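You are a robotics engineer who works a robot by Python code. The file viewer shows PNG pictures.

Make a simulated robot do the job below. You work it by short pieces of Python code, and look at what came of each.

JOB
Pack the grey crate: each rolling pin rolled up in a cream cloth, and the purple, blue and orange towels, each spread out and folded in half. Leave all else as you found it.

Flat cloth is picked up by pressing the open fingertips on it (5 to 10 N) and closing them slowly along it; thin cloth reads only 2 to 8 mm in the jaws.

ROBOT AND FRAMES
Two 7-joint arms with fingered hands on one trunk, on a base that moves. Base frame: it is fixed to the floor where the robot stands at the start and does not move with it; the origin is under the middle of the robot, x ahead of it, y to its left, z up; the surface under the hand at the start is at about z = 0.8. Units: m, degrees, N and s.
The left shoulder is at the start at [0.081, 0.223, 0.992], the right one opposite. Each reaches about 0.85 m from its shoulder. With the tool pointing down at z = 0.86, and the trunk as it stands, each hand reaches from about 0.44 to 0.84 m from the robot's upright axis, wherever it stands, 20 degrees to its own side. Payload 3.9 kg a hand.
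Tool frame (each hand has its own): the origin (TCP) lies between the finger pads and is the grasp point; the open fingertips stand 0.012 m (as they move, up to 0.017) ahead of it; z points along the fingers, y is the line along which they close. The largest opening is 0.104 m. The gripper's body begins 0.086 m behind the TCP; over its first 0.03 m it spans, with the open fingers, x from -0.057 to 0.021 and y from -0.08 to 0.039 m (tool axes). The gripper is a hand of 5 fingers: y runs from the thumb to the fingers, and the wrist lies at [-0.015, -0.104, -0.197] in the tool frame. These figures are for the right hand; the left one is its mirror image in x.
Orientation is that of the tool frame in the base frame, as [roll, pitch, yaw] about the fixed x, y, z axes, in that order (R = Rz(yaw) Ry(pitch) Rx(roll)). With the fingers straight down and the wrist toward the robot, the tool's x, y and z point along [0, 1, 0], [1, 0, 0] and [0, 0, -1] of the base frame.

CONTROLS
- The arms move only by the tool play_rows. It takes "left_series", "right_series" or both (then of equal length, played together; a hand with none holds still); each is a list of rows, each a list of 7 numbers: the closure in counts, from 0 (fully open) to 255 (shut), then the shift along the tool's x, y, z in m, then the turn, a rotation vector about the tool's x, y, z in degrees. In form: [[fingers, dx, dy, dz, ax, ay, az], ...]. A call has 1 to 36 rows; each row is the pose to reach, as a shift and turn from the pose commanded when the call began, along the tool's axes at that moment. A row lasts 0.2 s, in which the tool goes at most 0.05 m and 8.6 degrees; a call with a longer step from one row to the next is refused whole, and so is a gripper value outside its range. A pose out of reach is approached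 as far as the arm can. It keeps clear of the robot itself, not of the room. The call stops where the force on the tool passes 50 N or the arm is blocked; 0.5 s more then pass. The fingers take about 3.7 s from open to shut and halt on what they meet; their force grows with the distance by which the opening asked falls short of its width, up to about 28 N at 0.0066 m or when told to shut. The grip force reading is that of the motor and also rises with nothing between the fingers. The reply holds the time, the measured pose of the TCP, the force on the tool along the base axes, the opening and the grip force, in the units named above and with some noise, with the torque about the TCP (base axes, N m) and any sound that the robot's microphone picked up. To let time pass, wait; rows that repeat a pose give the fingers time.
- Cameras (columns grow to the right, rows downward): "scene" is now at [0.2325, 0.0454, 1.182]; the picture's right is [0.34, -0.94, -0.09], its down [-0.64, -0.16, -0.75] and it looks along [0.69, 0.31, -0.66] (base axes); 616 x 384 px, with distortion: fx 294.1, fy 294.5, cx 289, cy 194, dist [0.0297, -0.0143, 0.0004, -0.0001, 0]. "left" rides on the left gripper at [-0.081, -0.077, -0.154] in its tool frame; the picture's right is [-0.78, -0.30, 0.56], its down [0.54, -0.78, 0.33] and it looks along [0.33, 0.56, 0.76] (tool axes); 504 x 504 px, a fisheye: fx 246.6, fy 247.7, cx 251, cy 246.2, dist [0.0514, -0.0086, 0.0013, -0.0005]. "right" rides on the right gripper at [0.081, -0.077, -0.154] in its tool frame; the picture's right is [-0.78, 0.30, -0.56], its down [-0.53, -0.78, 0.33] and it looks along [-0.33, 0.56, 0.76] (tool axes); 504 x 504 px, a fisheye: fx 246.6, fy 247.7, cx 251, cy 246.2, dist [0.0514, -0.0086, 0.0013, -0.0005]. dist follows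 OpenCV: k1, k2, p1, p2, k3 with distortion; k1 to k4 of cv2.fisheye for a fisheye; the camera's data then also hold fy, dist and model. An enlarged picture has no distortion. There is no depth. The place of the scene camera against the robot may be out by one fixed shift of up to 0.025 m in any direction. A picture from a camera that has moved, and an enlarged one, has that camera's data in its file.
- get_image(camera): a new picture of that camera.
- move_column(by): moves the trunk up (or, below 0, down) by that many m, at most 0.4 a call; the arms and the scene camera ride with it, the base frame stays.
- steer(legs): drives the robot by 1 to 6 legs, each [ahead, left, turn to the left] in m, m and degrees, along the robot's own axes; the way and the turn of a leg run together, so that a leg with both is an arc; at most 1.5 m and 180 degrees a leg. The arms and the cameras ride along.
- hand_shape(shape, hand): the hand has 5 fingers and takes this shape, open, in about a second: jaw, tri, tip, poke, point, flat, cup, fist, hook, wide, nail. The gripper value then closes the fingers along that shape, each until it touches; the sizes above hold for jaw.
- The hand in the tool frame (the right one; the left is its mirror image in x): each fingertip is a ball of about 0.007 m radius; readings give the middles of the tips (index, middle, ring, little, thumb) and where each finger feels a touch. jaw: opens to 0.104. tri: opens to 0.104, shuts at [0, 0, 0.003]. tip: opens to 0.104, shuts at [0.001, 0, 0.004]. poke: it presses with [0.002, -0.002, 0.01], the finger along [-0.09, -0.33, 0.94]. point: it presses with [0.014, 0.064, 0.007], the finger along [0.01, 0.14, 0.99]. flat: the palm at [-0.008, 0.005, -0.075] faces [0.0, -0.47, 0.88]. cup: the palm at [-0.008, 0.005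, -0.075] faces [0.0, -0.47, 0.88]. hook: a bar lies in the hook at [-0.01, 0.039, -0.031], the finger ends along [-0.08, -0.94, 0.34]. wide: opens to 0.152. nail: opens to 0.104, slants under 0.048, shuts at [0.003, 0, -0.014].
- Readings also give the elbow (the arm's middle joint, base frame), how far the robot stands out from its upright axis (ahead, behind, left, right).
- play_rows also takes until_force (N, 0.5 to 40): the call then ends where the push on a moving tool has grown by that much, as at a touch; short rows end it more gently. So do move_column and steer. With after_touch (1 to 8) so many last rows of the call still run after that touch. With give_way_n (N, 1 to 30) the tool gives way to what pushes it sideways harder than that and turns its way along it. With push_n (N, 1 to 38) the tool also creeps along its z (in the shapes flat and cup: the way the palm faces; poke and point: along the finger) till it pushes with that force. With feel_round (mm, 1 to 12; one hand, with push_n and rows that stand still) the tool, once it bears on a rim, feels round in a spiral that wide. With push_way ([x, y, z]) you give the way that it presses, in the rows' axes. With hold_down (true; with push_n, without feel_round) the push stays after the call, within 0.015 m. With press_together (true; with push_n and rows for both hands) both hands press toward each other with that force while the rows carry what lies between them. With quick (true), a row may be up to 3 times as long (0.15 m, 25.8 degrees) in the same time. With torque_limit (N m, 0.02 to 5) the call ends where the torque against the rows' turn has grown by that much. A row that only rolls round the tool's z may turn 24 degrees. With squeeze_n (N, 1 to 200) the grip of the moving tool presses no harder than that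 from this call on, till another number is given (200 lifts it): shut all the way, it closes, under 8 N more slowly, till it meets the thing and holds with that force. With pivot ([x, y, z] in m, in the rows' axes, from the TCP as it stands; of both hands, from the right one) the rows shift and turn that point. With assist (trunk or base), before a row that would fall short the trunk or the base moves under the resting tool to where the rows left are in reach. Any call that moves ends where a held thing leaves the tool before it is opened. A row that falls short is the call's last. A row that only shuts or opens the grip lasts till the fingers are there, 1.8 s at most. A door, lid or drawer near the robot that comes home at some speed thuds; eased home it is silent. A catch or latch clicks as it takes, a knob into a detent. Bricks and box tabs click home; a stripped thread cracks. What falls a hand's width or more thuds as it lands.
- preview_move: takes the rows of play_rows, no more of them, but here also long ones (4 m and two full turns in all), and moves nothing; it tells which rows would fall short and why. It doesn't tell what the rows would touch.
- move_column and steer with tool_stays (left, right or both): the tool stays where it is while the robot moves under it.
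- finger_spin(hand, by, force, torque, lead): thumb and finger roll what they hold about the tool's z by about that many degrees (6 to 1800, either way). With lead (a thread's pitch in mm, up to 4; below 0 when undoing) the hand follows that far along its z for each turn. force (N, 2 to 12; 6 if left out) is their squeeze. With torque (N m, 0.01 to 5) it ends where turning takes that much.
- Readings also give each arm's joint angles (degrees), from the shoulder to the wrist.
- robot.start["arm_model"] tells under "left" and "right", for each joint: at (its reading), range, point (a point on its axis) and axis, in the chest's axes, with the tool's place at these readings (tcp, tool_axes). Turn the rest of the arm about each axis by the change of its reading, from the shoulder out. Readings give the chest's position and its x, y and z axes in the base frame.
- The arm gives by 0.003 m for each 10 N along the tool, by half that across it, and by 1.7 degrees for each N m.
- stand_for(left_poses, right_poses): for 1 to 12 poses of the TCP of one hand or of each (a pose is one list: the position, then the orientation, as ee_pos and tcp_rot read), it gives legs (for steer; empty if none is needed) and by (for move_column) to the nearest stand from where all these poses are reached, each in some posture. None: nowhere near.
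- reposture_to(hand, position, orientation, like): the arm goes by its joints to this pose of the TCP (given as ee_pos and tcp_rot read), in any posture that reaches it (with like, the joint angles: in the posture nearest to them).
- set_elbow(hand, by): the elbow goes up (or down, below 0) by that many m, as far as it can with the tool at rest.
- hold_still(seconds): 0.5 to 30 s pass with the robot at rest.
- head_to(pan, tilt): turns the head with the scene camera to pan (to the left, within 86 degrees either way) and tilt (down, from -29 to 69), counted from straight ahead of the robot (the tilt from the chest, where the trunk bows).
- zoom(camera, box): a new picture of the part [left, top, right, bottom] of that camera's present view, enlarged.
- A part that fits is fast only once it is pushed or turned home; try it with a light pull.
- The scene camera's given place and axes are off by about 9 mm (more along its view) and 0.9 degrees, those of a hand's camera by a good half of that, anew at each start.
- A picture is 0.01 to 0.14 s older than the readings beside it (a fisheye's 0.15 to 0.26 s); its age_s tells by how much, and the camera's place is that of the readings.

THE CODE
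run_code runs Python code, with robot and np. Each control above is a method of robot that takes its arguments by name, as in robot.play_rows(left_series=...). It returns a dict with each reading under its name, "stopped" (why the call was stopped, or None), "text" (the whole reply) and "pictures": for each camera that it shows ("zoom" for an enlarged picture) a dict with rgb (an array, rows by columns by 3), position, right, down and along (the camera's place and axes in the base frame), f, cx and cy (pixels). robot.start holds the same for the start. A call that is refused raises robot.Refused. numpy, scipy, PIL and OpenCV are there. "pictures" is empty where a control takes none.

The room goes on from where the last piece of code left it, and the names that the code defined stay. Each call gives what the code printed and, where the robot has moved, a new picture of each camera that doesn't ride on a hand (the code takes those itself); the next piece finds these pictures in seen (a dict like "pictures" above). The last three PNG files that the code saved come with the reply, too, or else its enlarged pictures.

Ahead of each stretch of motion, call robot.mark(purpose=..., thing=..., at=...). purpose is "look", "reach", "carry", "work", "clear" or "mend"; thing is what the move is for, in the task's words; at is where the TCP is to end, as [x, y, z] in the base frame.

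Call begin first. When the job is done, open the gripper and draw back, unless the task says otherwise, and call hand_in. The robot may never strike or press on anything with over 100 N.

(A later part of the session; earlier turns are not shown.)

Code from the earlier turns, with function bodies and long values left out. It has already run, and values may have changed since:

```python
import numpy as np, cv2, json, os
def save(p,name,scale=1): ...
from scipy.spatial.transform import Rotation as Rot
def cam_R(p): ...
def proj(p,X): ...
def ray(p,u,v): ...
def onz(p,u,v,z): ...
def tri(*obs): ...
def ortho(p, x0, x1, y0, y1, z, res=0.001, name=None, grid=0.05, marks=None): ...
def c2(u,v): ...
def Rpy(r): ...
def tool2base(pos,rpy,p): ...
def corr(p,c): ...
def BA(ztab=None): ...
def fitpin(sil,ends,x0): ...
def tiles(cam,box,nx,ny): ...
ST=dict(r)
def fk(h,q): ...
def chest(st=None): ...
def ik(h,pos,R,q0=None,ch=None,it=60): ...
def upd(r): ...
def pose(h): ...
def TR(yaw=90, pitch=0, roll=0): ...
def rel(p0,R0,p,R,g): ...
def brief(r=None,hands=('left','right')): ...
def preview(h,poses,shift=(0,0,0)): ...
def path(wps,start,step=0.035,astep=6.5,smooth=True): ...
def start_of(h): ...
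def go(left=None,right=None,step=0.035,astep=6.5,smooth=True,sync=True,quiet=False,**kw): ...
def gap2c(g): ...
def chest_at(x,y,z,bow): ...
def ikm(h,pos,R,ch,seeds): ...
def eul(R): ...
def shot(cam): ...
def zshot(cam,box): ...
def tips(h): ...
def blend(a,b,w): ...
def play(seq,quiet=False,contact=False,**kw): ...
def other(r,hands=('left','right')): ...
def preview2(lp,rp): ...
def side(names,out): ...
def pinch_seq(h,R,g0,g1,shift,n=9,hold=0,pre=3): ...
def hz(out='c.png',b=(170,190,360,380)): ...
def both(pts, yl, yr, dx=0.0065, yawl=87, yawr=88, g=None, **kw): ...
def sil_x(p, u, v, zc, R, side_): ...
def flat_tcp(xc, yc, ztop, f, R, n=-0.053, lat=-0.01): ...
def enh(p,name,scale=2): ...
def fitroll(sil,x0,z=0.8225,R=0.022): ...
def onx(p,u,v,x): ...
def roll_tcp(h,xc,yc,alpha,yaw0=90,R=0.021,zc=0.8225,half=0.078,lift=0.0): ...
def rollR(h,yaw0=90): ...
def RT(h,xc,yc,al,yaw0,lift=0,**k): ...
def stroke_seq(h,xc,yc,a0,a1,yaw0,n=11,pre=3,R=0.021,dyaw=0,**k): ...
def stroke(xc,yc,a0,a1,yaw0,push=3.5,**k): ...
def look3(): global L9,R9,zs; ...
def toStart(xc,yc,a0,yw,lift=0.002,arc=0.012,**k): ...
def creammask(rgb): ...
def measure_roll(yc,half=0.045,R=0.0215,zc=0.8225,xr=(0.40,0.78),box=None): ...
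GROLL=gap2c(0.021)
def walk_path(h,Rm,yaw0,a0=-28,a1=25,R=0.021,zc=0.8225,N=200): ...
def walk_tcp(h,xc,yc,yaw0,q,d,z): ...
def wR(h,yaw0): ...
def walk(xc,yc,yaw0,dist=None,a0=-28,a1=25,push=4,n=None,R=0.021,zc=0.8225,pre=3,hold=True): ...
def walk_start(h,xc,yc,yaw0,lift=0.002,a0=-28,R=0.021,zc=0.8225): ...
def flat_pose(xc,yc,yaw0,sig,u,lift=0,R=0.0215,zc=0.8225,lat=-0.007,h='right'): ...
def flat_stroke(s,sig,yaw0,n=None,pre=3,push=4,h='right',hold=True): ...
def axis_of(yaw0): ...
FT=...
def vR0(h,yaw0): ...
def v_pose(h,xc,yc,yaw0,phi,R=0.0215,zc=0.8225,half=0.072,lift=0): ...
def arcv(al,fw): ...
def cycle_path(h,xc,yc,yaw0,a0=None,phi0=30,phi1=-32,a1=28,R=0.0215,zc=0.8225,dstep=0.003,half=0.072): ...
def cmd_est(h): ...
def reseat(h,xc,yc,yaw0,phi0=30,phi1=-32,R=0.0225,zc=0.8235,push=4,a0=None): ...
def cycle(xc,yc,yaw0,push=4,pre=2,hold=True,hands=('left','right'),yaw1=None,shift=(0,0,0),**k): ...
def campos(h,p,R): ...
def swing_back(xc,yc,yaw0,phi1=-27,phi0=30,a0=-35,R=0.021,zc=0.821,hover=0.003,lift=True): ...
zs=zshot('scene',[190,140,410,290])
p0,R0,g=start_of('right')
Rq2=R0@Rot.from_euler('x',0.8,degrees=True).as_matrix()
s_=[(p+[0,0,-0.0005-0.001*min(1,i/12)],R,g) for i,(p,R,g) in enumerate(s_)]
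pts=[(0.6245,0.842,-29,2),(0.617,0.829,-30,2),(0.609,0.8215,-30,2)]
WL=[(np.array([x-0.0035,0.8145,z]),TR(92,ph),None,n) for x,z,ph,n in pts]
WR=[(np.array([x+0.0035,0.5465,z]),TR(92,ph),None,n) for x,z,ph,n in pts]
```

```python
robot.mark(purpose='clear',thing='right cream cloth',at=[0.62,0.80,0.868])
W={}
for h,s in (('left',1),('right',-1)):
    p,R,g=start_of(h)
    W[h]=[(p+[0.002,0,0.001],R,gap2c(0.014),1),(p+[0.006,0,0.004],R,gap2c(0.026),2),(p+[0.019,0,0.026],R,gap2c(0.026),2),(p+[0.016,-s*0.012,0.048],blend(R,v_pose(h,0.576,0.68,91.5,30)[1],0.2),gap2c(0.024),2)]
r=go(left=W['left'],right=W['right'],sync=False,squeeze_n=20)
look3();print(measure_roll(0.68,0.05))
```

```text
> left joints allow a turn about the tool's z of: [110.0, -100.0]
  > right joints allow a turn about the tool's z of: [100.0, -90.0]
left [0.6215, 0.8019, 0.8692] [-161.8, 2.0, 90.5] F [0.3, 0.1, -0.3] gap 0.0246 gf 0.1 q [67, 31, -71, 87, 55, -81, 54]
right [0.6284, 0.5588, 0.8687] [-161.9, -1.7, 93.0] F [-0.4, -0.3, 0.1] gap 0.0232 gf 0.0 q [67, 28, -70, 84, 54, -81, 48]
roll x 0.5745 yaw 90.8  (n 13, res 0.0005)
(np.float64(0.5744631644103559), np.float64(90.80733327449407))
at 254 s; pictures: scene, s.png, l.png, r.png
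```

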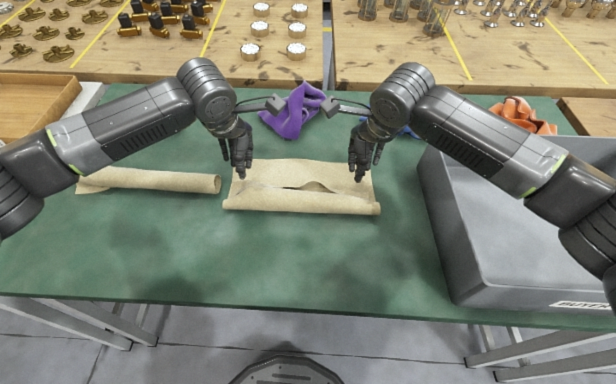

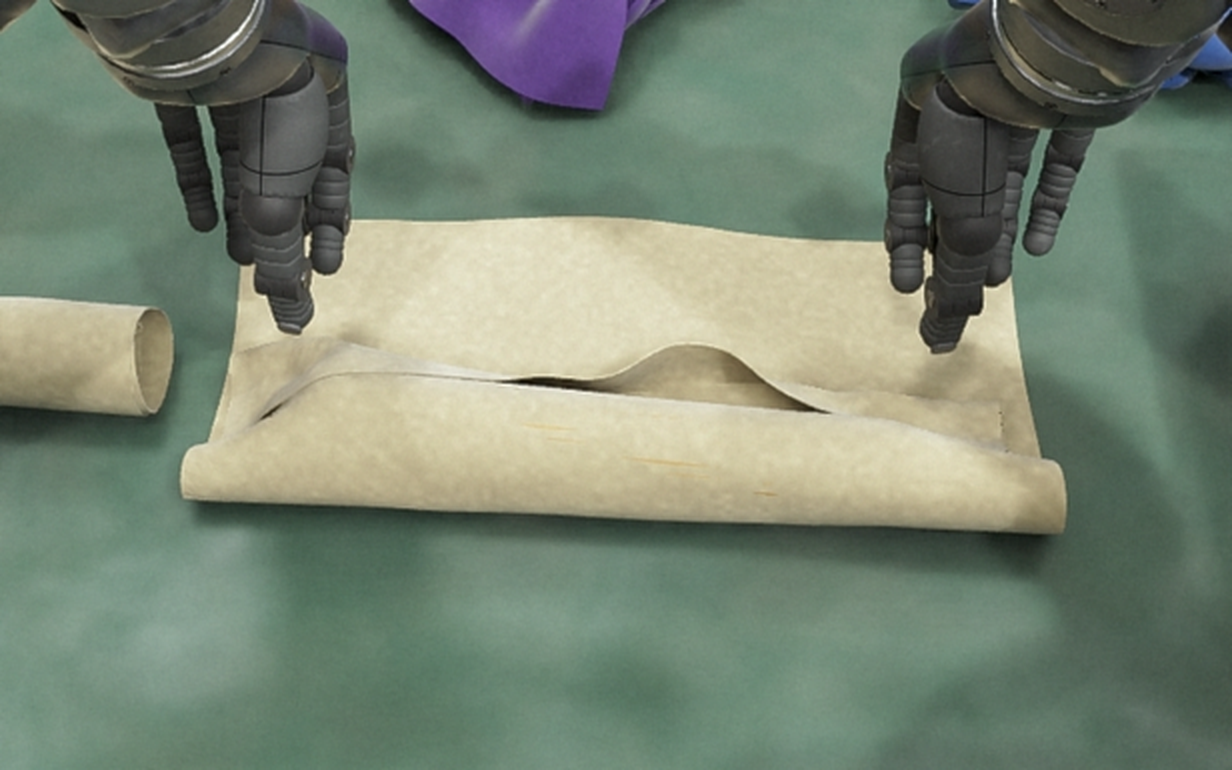

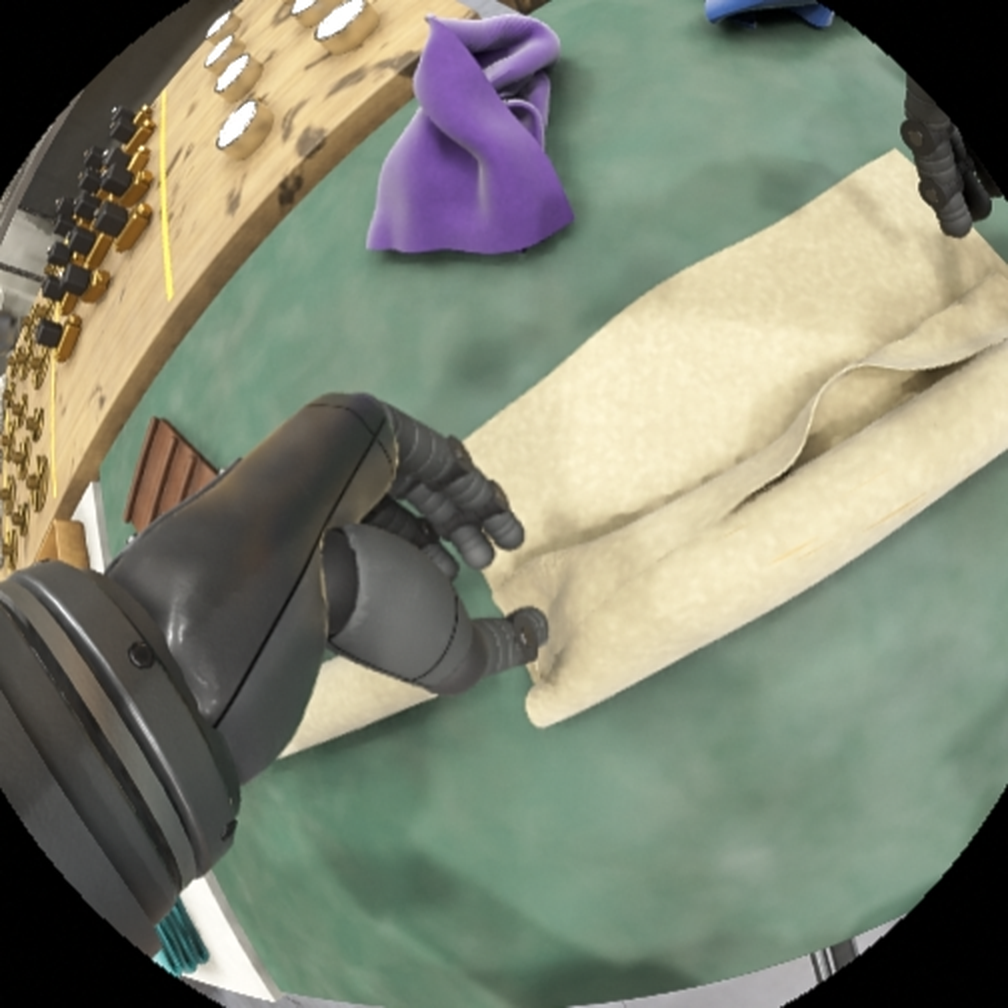

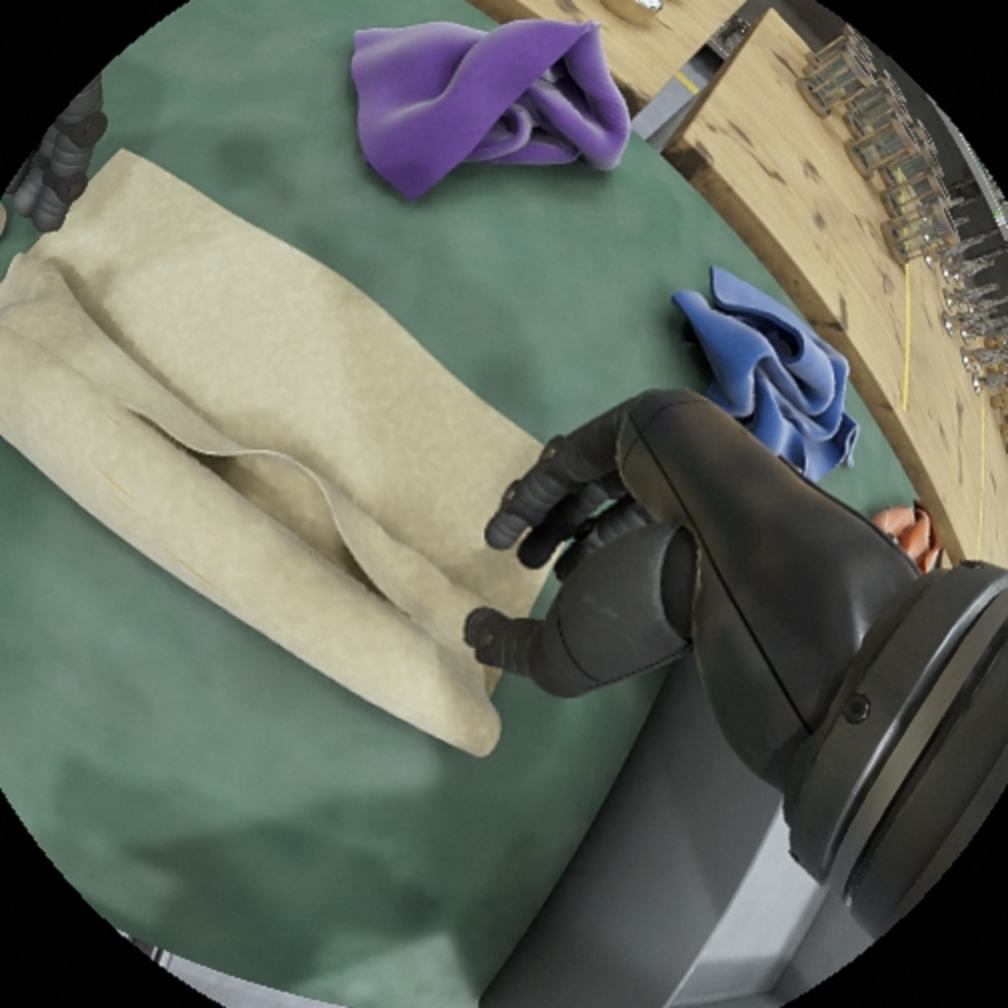

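```python
robot.mark(purpose='work',thing='rolling pin in the right cream cloth',at=[0.545,0.754,0.842])
xc,yc,yw=0.5745,0.680,91
W={}
for h,s in (('left',1),('right',-1)):
    p,R,g=start_of(h);pe,Re=cycle_path(h,xc,yc,yw,a0=-35,phi0=30,R=0.021,zc=0.821)[0][0]
    W[h]=[(np.array([0.585,(p[1]+pe[1])/2,0.868]),blend(R,Re,0.5),GROLL,4),(pe+[0.003,0,0.012],Re,GROLL,4),(pe+[0,0,0.0005],Re,GROLL,2)]
r=go(left=W['left'],right=W['right'],sync=False)
print(ST['left_elbow'],ST['right_elbow'])
for h in ('left','right'): print(tips(h).round(4)[[0,1,2,4]])
look3();print(measure_roll(0.68,0.04))
```

```text
> left joints allow a turn about the tool's z of: [330.0, -100.0]
  > right joints allow a turn about the tool's z of: [100.0, -330.0]
left [0.539, 0.7526, 0.8415] [150.0, 4.9, 81.3] F [0.2, 0.0, 0.2] gap 0.0224 gf 0.1 q [42, 41, -83, 121, -22, -69, 90]
right [0.5418, 0.6071, 0.8418] [150.3, -4.7, 100.6] F [0.5, 0.1, 0.7] gap 0.0207 gf 0.1 q [38, 40, -78, 120, -21, -65, 85]
[0.286, 1.099, 0.993] [0.271, 0.259, 0.981]
[[0.555  0.7445 0.8473]
 [0.5571 0.7616 0.8457]
 [0.559  0.7775 0.8475]
 [0.5252 0.7543 0.83  ]]
[[0.557  0.6153 0.8475]
 [0.5601 0.5987 0.8461]
 [0.562  0.5825 0.8488]
 [0.5273 0.6047 0.8302]]
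roll x 0.5744 yaw 90.8  (n 13, res 0.0008)
(np.float64(0.5744243648306161), np.float64(90.79935785239682))
at 257 s; pictures: scene, s.png, l.png, r.png
```

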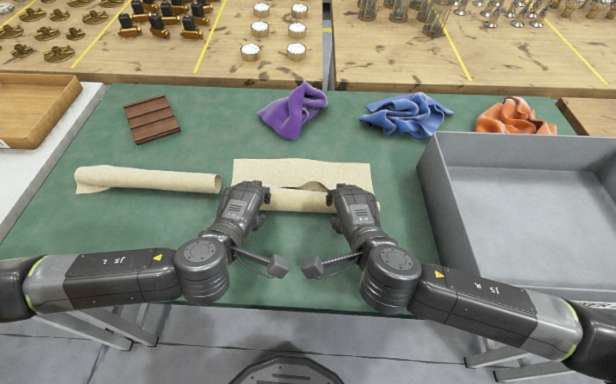

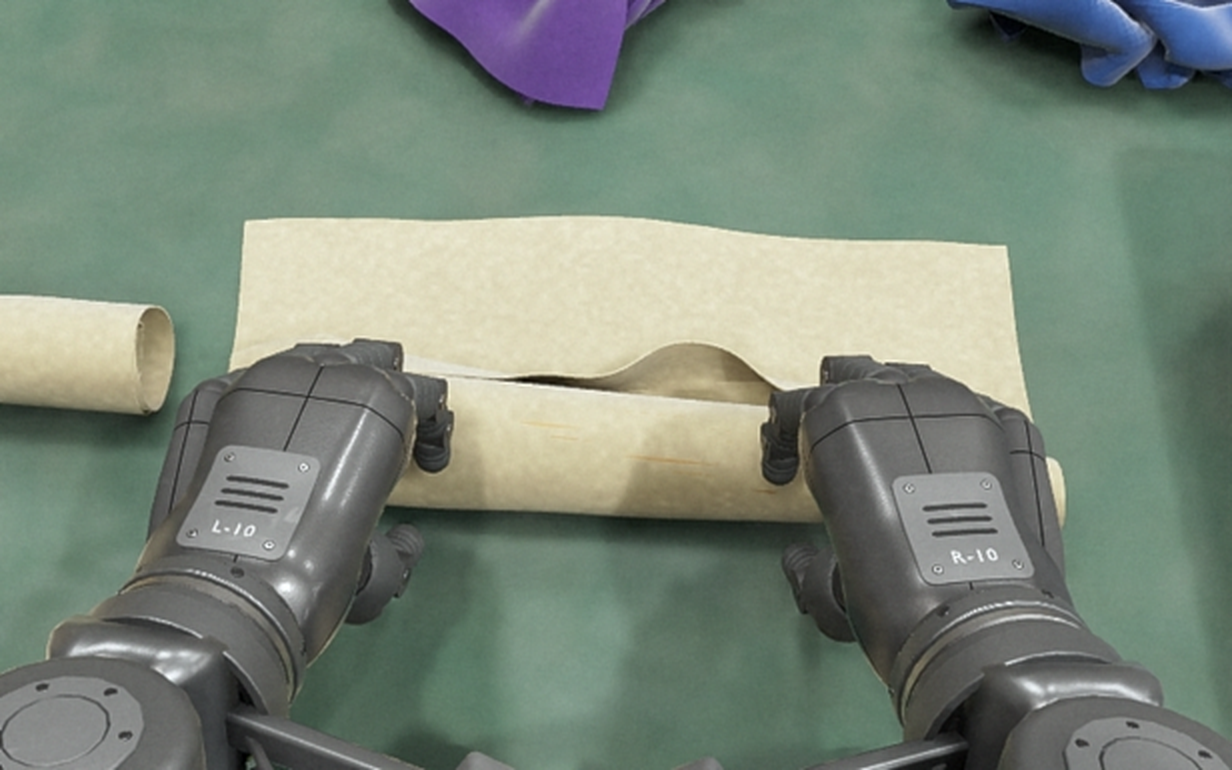

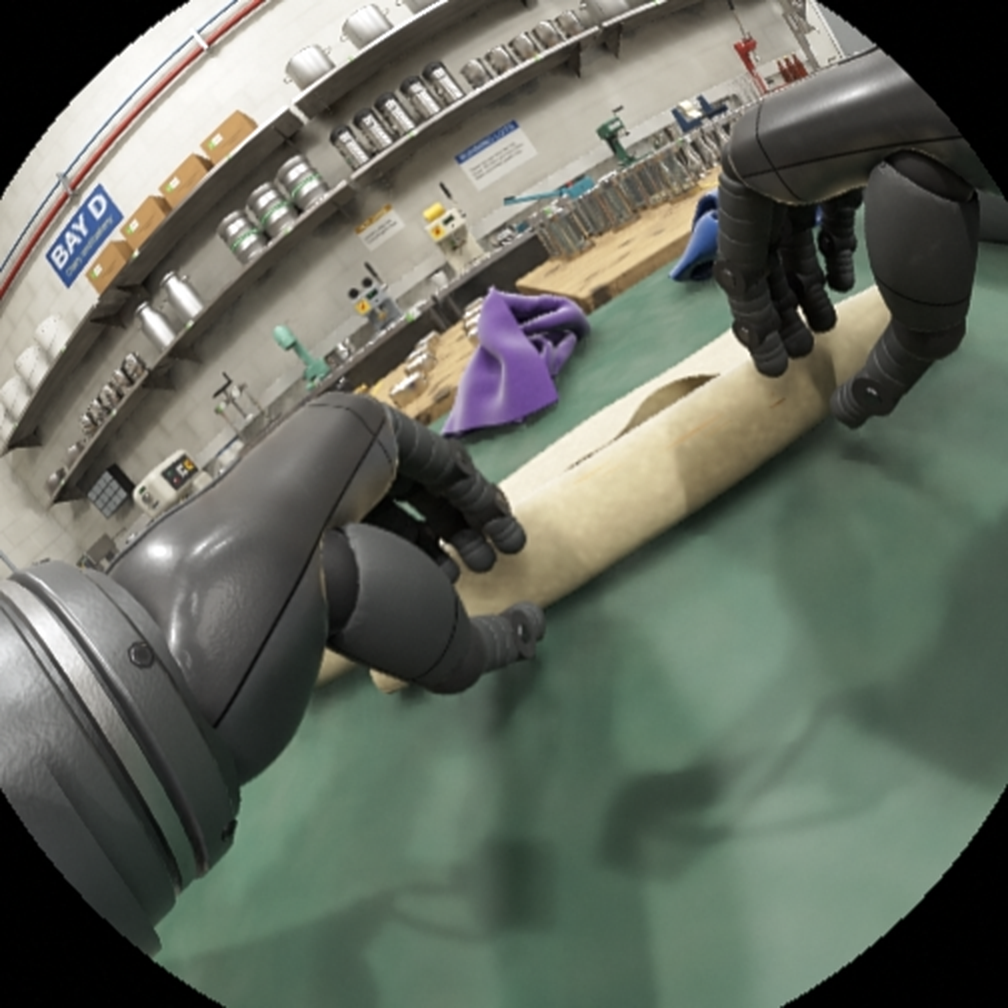

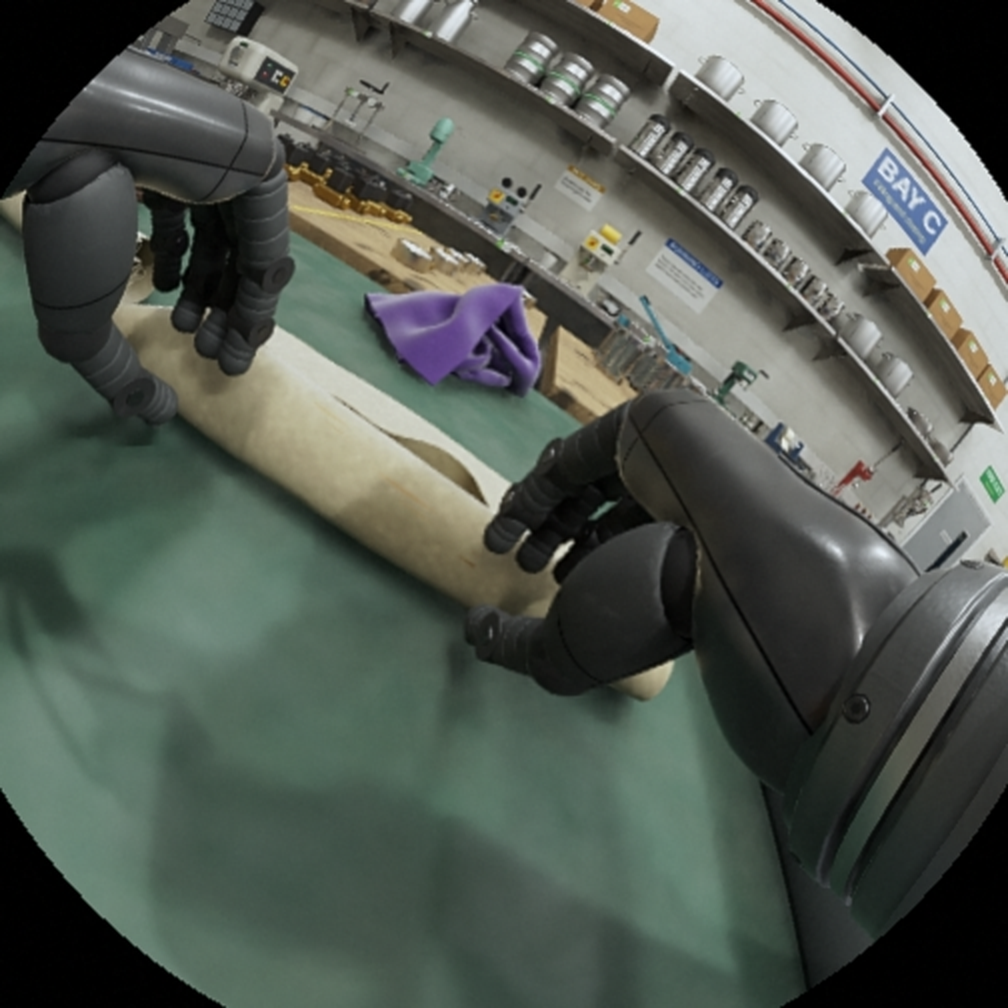

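```python
robot.mark(purpose='work',thing='rolling pin in the right cream cloth',at=[0.635,0.752,0.842])
d=cycle(xc,yc,yw,push=4.5,pre=3,yaw1=91,a0=-34,phi0=30,phi1=-27,a1=None,R=0.021,zc=0.821,hold=True)
for h in ('left','right'): print(tips(h).round(4)[[0,1,2,4]])
look3();print(measure_roll(0.68,0.04))
for (u,v) in [(245,220),(590,217),(1005,245)]: print(np.round(onz(zs,*c2(u,v),0.801),4))
```

```text
> left_still pressing with: 4.5
  > left_touch: [-, [0.0115, 0.0301, 0.0], -, -, -]
  > right_still pressing with: 4.5
  > left joints allow a turn about the tool's z of: [70.0, -70.0]
  > right joints allow a turn about the tool's z of: [70.0, -70.0]
left [0.6408, 0.7467, 0.8548] [-154.4, 11.0, 88.9] F [-3.9, -3.4, 27.5] gap 0.0202 gf 0.2 q [69, 22, -72, 69, 67, -75, 44]
right [0.6314, 0.6094, 0.8425] [-152.4, -11.2, 92.0] F [-1.0, -2.3, 5.9] gap 0.023 gf 3.9 q [66, 19, -69, 67, 66, -77, 41]
   off left [ 0.0114 -0.0072  0.0098]
   off right [-0.0007  0.0006 -0.0028]
rolled 0.0434 expected x 0.6179
[[0.6524 0.7391 0.8469]
 [0.6508 0.7555 0.8459]
 [0.6557 0.7718 0.843 ]
 [0.6235 0.7486 0.8596]]
[[0.6454 0.6177 0.8334]
 [0.645  0.601  0.8295]
 [0.6483 0.5848 0.8294]
 [0.6118 0.607  0.8487]]
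roll x 0.6360 yaw 73.2  (n 10, res 0.0015)
(np.float64(0.6360442821183913), np.float64(73.24130039251786))
[0.7093 0.8497 0.801 ]
[0.7213 0.6931 0.801 ]
[0.7164 0.5063 0.801 ]
at 264 s; pictures: scene, s.png, l.png, r.png
```

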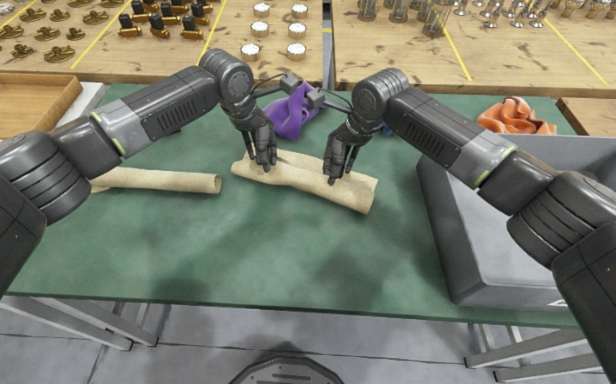

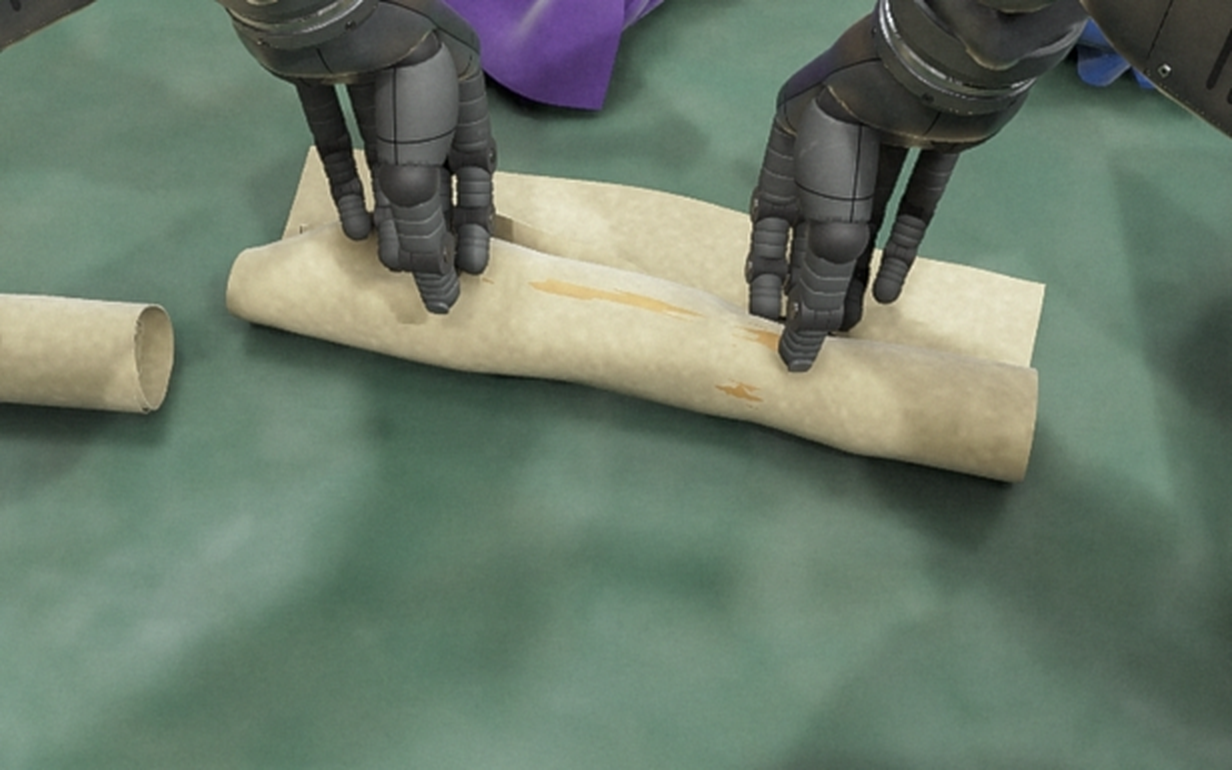

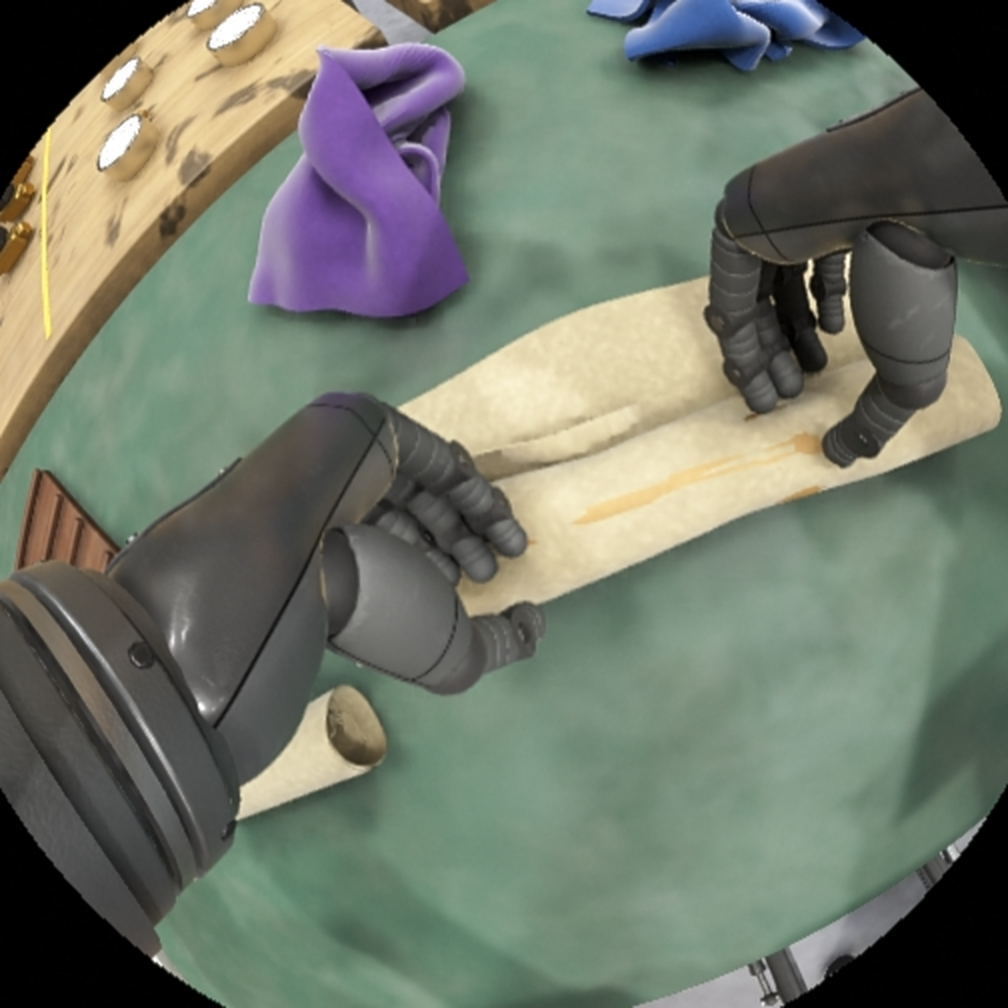

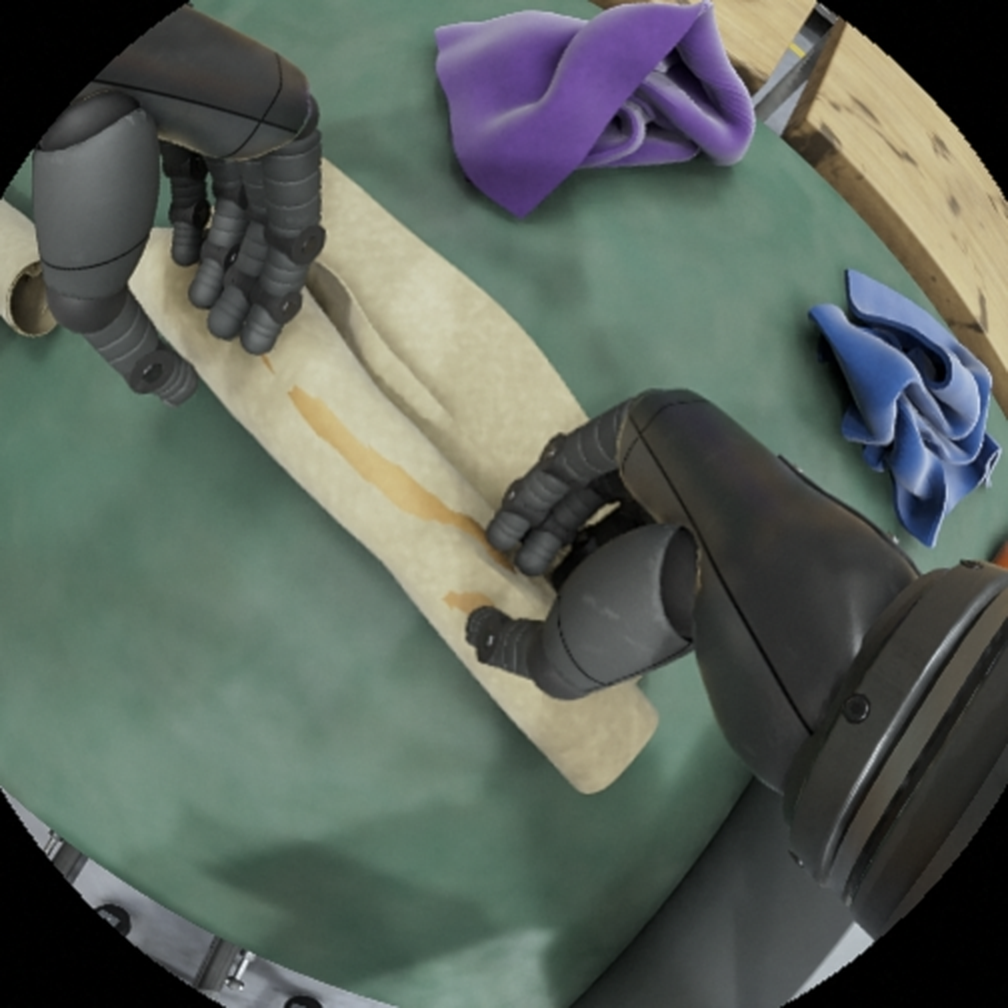

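```python
for (u,v) in [(500,240),(560,257),(620,270),(680,288)]: print('far',sil_x(zs,*c2(u,v),0.821,0.0215,-1))
for (u,v) in [(380,355),(480,372),(560,380),(640,397),(720,415),(800,437),(860,454)]: print('near',sil_x(zs,*c2(u,v),0.821,0.0215,1))
for (u,v) in [(312,147),(500,172),(640,187),(745,212),(920,258),(1044,284)]: print('tail',np.round(onz(zs,*c2(u,v),0.801),4))
for (u,v) in [(230,290),(1033,425)]: print('ends',np.round(onz(zs,*c2(u,v),0.821),4))
zl=zshot('left',[210,120,440,350]);save(zl,'l.png',2)
zr=zshot('right',[70,90,300,320]);save(zr,'r.png',2)
print(FT['left'])
```

```text
far (np.float64(0.6578), np.float64(0.7289))
far (np.float64(0.6499), np.float64(0.703))
far (np.float64(0.6444), np.float64(0.6775))
far (np.float64(0.6362), np.float64(0.6524))
near (np.float64(0.6475), np.float64(0.7768))
near (np.float64(0.6412), np.float64(0.7338))
near (np.float64(0.6392), np.float64(0.7001))
near (np.float64(0.6326), np.float64(0.6664))
near (np.float64(0.6255), np.float64(0.6334))
near (np.float64(0.6166), np.float64(0.6009))
near (np.float64(0.6098), np.float64(0.577))
tail [0.7575 0.8264 0.801 ]
tail [0.7469 0.7365 0.801 ]
tail [0.7416 0.6711 0.801 ]
tail [0.729  0.6227 0.801 ]
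tail [0.7061 0.5448 0.801 ]
tail [0.6944 0.4913 0.801 ]
ends [0.6509 0.8424 0.821 ]
ends [0.6021 0.5098 0.821 ]
[[-0.006   0.0175  0.0043]
 [ 0.0115  0.0166  0.0041]
 [ 0.0279  0.0176  0.    ]
 [ 0.0422  0.0201 -0.0124]
 [ 0.0007 -0.0185  0.0026]]
at 264 s; pictures: l.png, r.png
```

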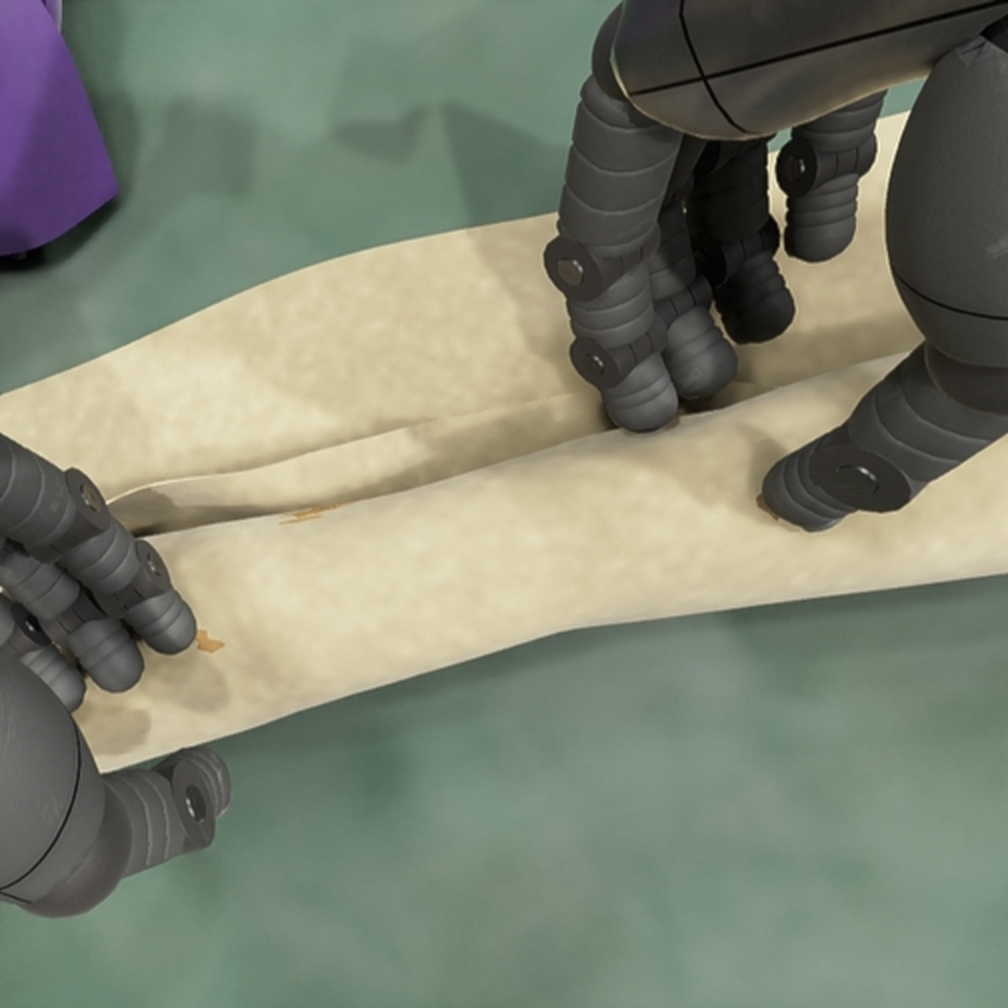

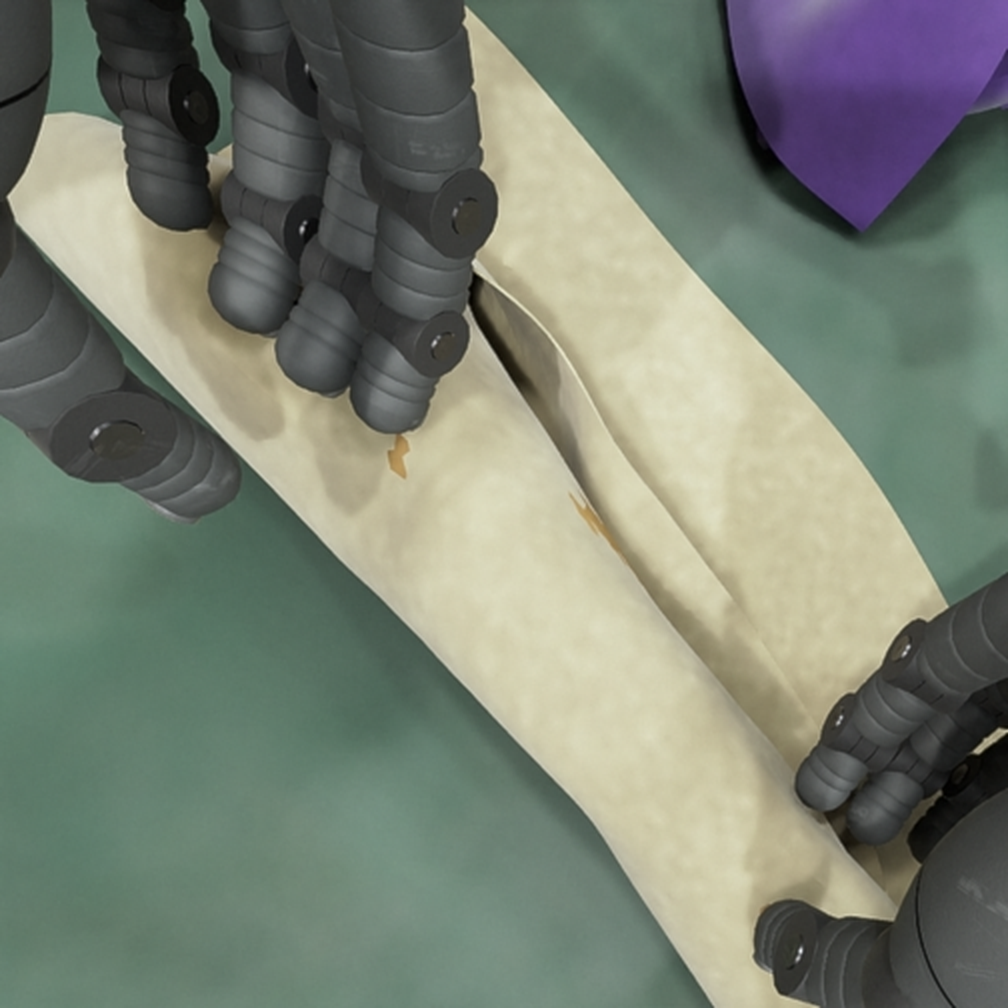

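```python
def swing_seq(xc,yc,yaw0,phi1=-27,phi0=30,a0=-35,R=0.021,zc=0.821,hover=0.003,lift=True):
    seq={}
    for h in ('left','right'):
        if lift: cmd_est(h)
        p0,R0,g=start_of(h);pm=pose(h)[0];g=GROLL
        pe,Re=cycle_path(h,xc,yc,yaw0,a0=a0,phi0=phi0,R=R,zc=zc)[0][0]
        go_=gap2c(0.028)
        s=[(pm+[0.0,0,0.005],R0,go_),(pm+[0.0,0,0.011],R0,go_)] if lift else []
        n=int(np.ceil(max((phi0-phi1)/7.2,np.degrees(Rot.from_matrix(R0.T@Re).magnitude())/7.5)))
        pz=v_pose(h,xc,yc,yaw0,phi0,R+0.004,zc,lift=0.008)[0]
        ps=v_pose(h,xc,yc,yaw0,phi1,R+0.004,zc,lift=0.008)[0];off=pm+[0,0,0.012]-ps
        for i,ph in enumerate(np.linspace(phi1,phi0,n+1)[1:]):
            t=(i+1)/n
            p,Rm,_,_=v_pose(h,xc,yc,yaw0,ph,R+0.004,zc,lift=0.008)
            s.append((p+(pe+[0.002 if a0 is not None else -0.002,0,0.011]-pz)*t**2+off*(1-t)**2,blend(R0,Re,t),go_ if (lift and t<0.4) else g))
        s.append((pe+[0,0,hover],Re,g))
        seq[h]=s
    n=max(len(s) for s in seq.values())
    seq={h:s+[s[-1]]*(n-len(s)) for h,s in seq.items()}
    print('camera gap',[round(float(np.linalg.norm(campos('left',*a[:2])-campos('right',*b[:2]))),3) for a,b in zip(seq['left'],seq['right'])])
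    return seq
xc,yc,yw=0.6375,0.672,75.5
seq=swing_seq(xc,yc,yw,a0=None,R=0.022,hover=0.003)
for h in seq: print(np.array([x[0] for x in seq[h]]).round(3))
```

```text
camera gap [0.046, 0.046, 0.047, 0.047, 0.048, 0.049, 0.049, 0.049, 0.049, 0.049, 0.049]
[[0.641 0.747 0.86 ]
 [0.641 0.747 0.866]
 [0.644 0.745 0.866]
 [0.647 0.745 0.866]
 [0.648 0.744 0.865]
 [0.649 0.744 0.864]
 [0.648 0.744 0.862]
 [0.646 0.744 0.861]
 [0.644 0.744 0.859]
 [0.641 0.745 0.857]
 [0.643 0.745 0.849]]
[[0.631 0.609 0.848]
 [0.631 0.609 0.854]
 [0.629 0.608 0.857]
 [0.626 0.606 0.859]
 [0.623 0.605 0.86 ]
 [0.619 0.605 0.861]
 [0.616 0.605 0.861]
 [0.612 0.605 0.86 ]
 [0.609 0.605 0.859]
 [0.605 0.606 0.857]
 [0.607 0.606 0.849]]
at 264 s; pictures: none, as the robot has not moved
```

```python
robot.mark(purpose='mend',thing='rolling pin in the right cream cloth',at=[0.643,0.745,0.849])
r=play(seq)
print(ST['left_elbow'],ST['right_elbow'])
for h in ('left','right'): print(tips(h).round(4)[[0,1,2,4]])
look3();print(measure_roll(0.672,0.04))
```

```text
> left joints allow a turn about the tool's z of: [320.0, -140.0]
  > right joints allow a turn about the tool's z of: [100.0, -110.0]
left [0.6489, 0.7534, 0.8547] [152.0, 5.1, 66.6] F [0.1, -0.1, 0.5] gap 0.0213 gf 0.1 q [46, 39, -67, 101, 5, -37, 63]
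right [0.6095, 0.6059, 0.8458] [150.1, -4.5, 85.2] F [0.6, 0.4, 0.7] gap 0.0185 gf 0.1 q [49, 29, -82, 107, -17, -78, 93]
   off left [0.0059 0.0085 0.0059]
   off right [ 0.0025  0.0004 -0.003 ]
[0.306, 1.091, 1.004] [0.328, 0.309, 0.991]
[[0.6633 0.7413 0.8604]
 [0.6692 0.7572 0.8581]
 [0.6743 0.7729 0.8607]
 [0.6356 0.7587 0.8437]]
[[0.6269 0.6104 0.8506]
 [0.6249 0.593  0.8502]
 [0.6224 0.5769 0.8529]
 [0.5953 0.6074 0.8339]]
roll x 0.5903 yaw 66.7  (n 10, res 0.0028)
(np.float64(0.5902864378289923), np.float64(66.70472048723722))
at 267 s; pictures: scene, s.png, l.png, r.png
```

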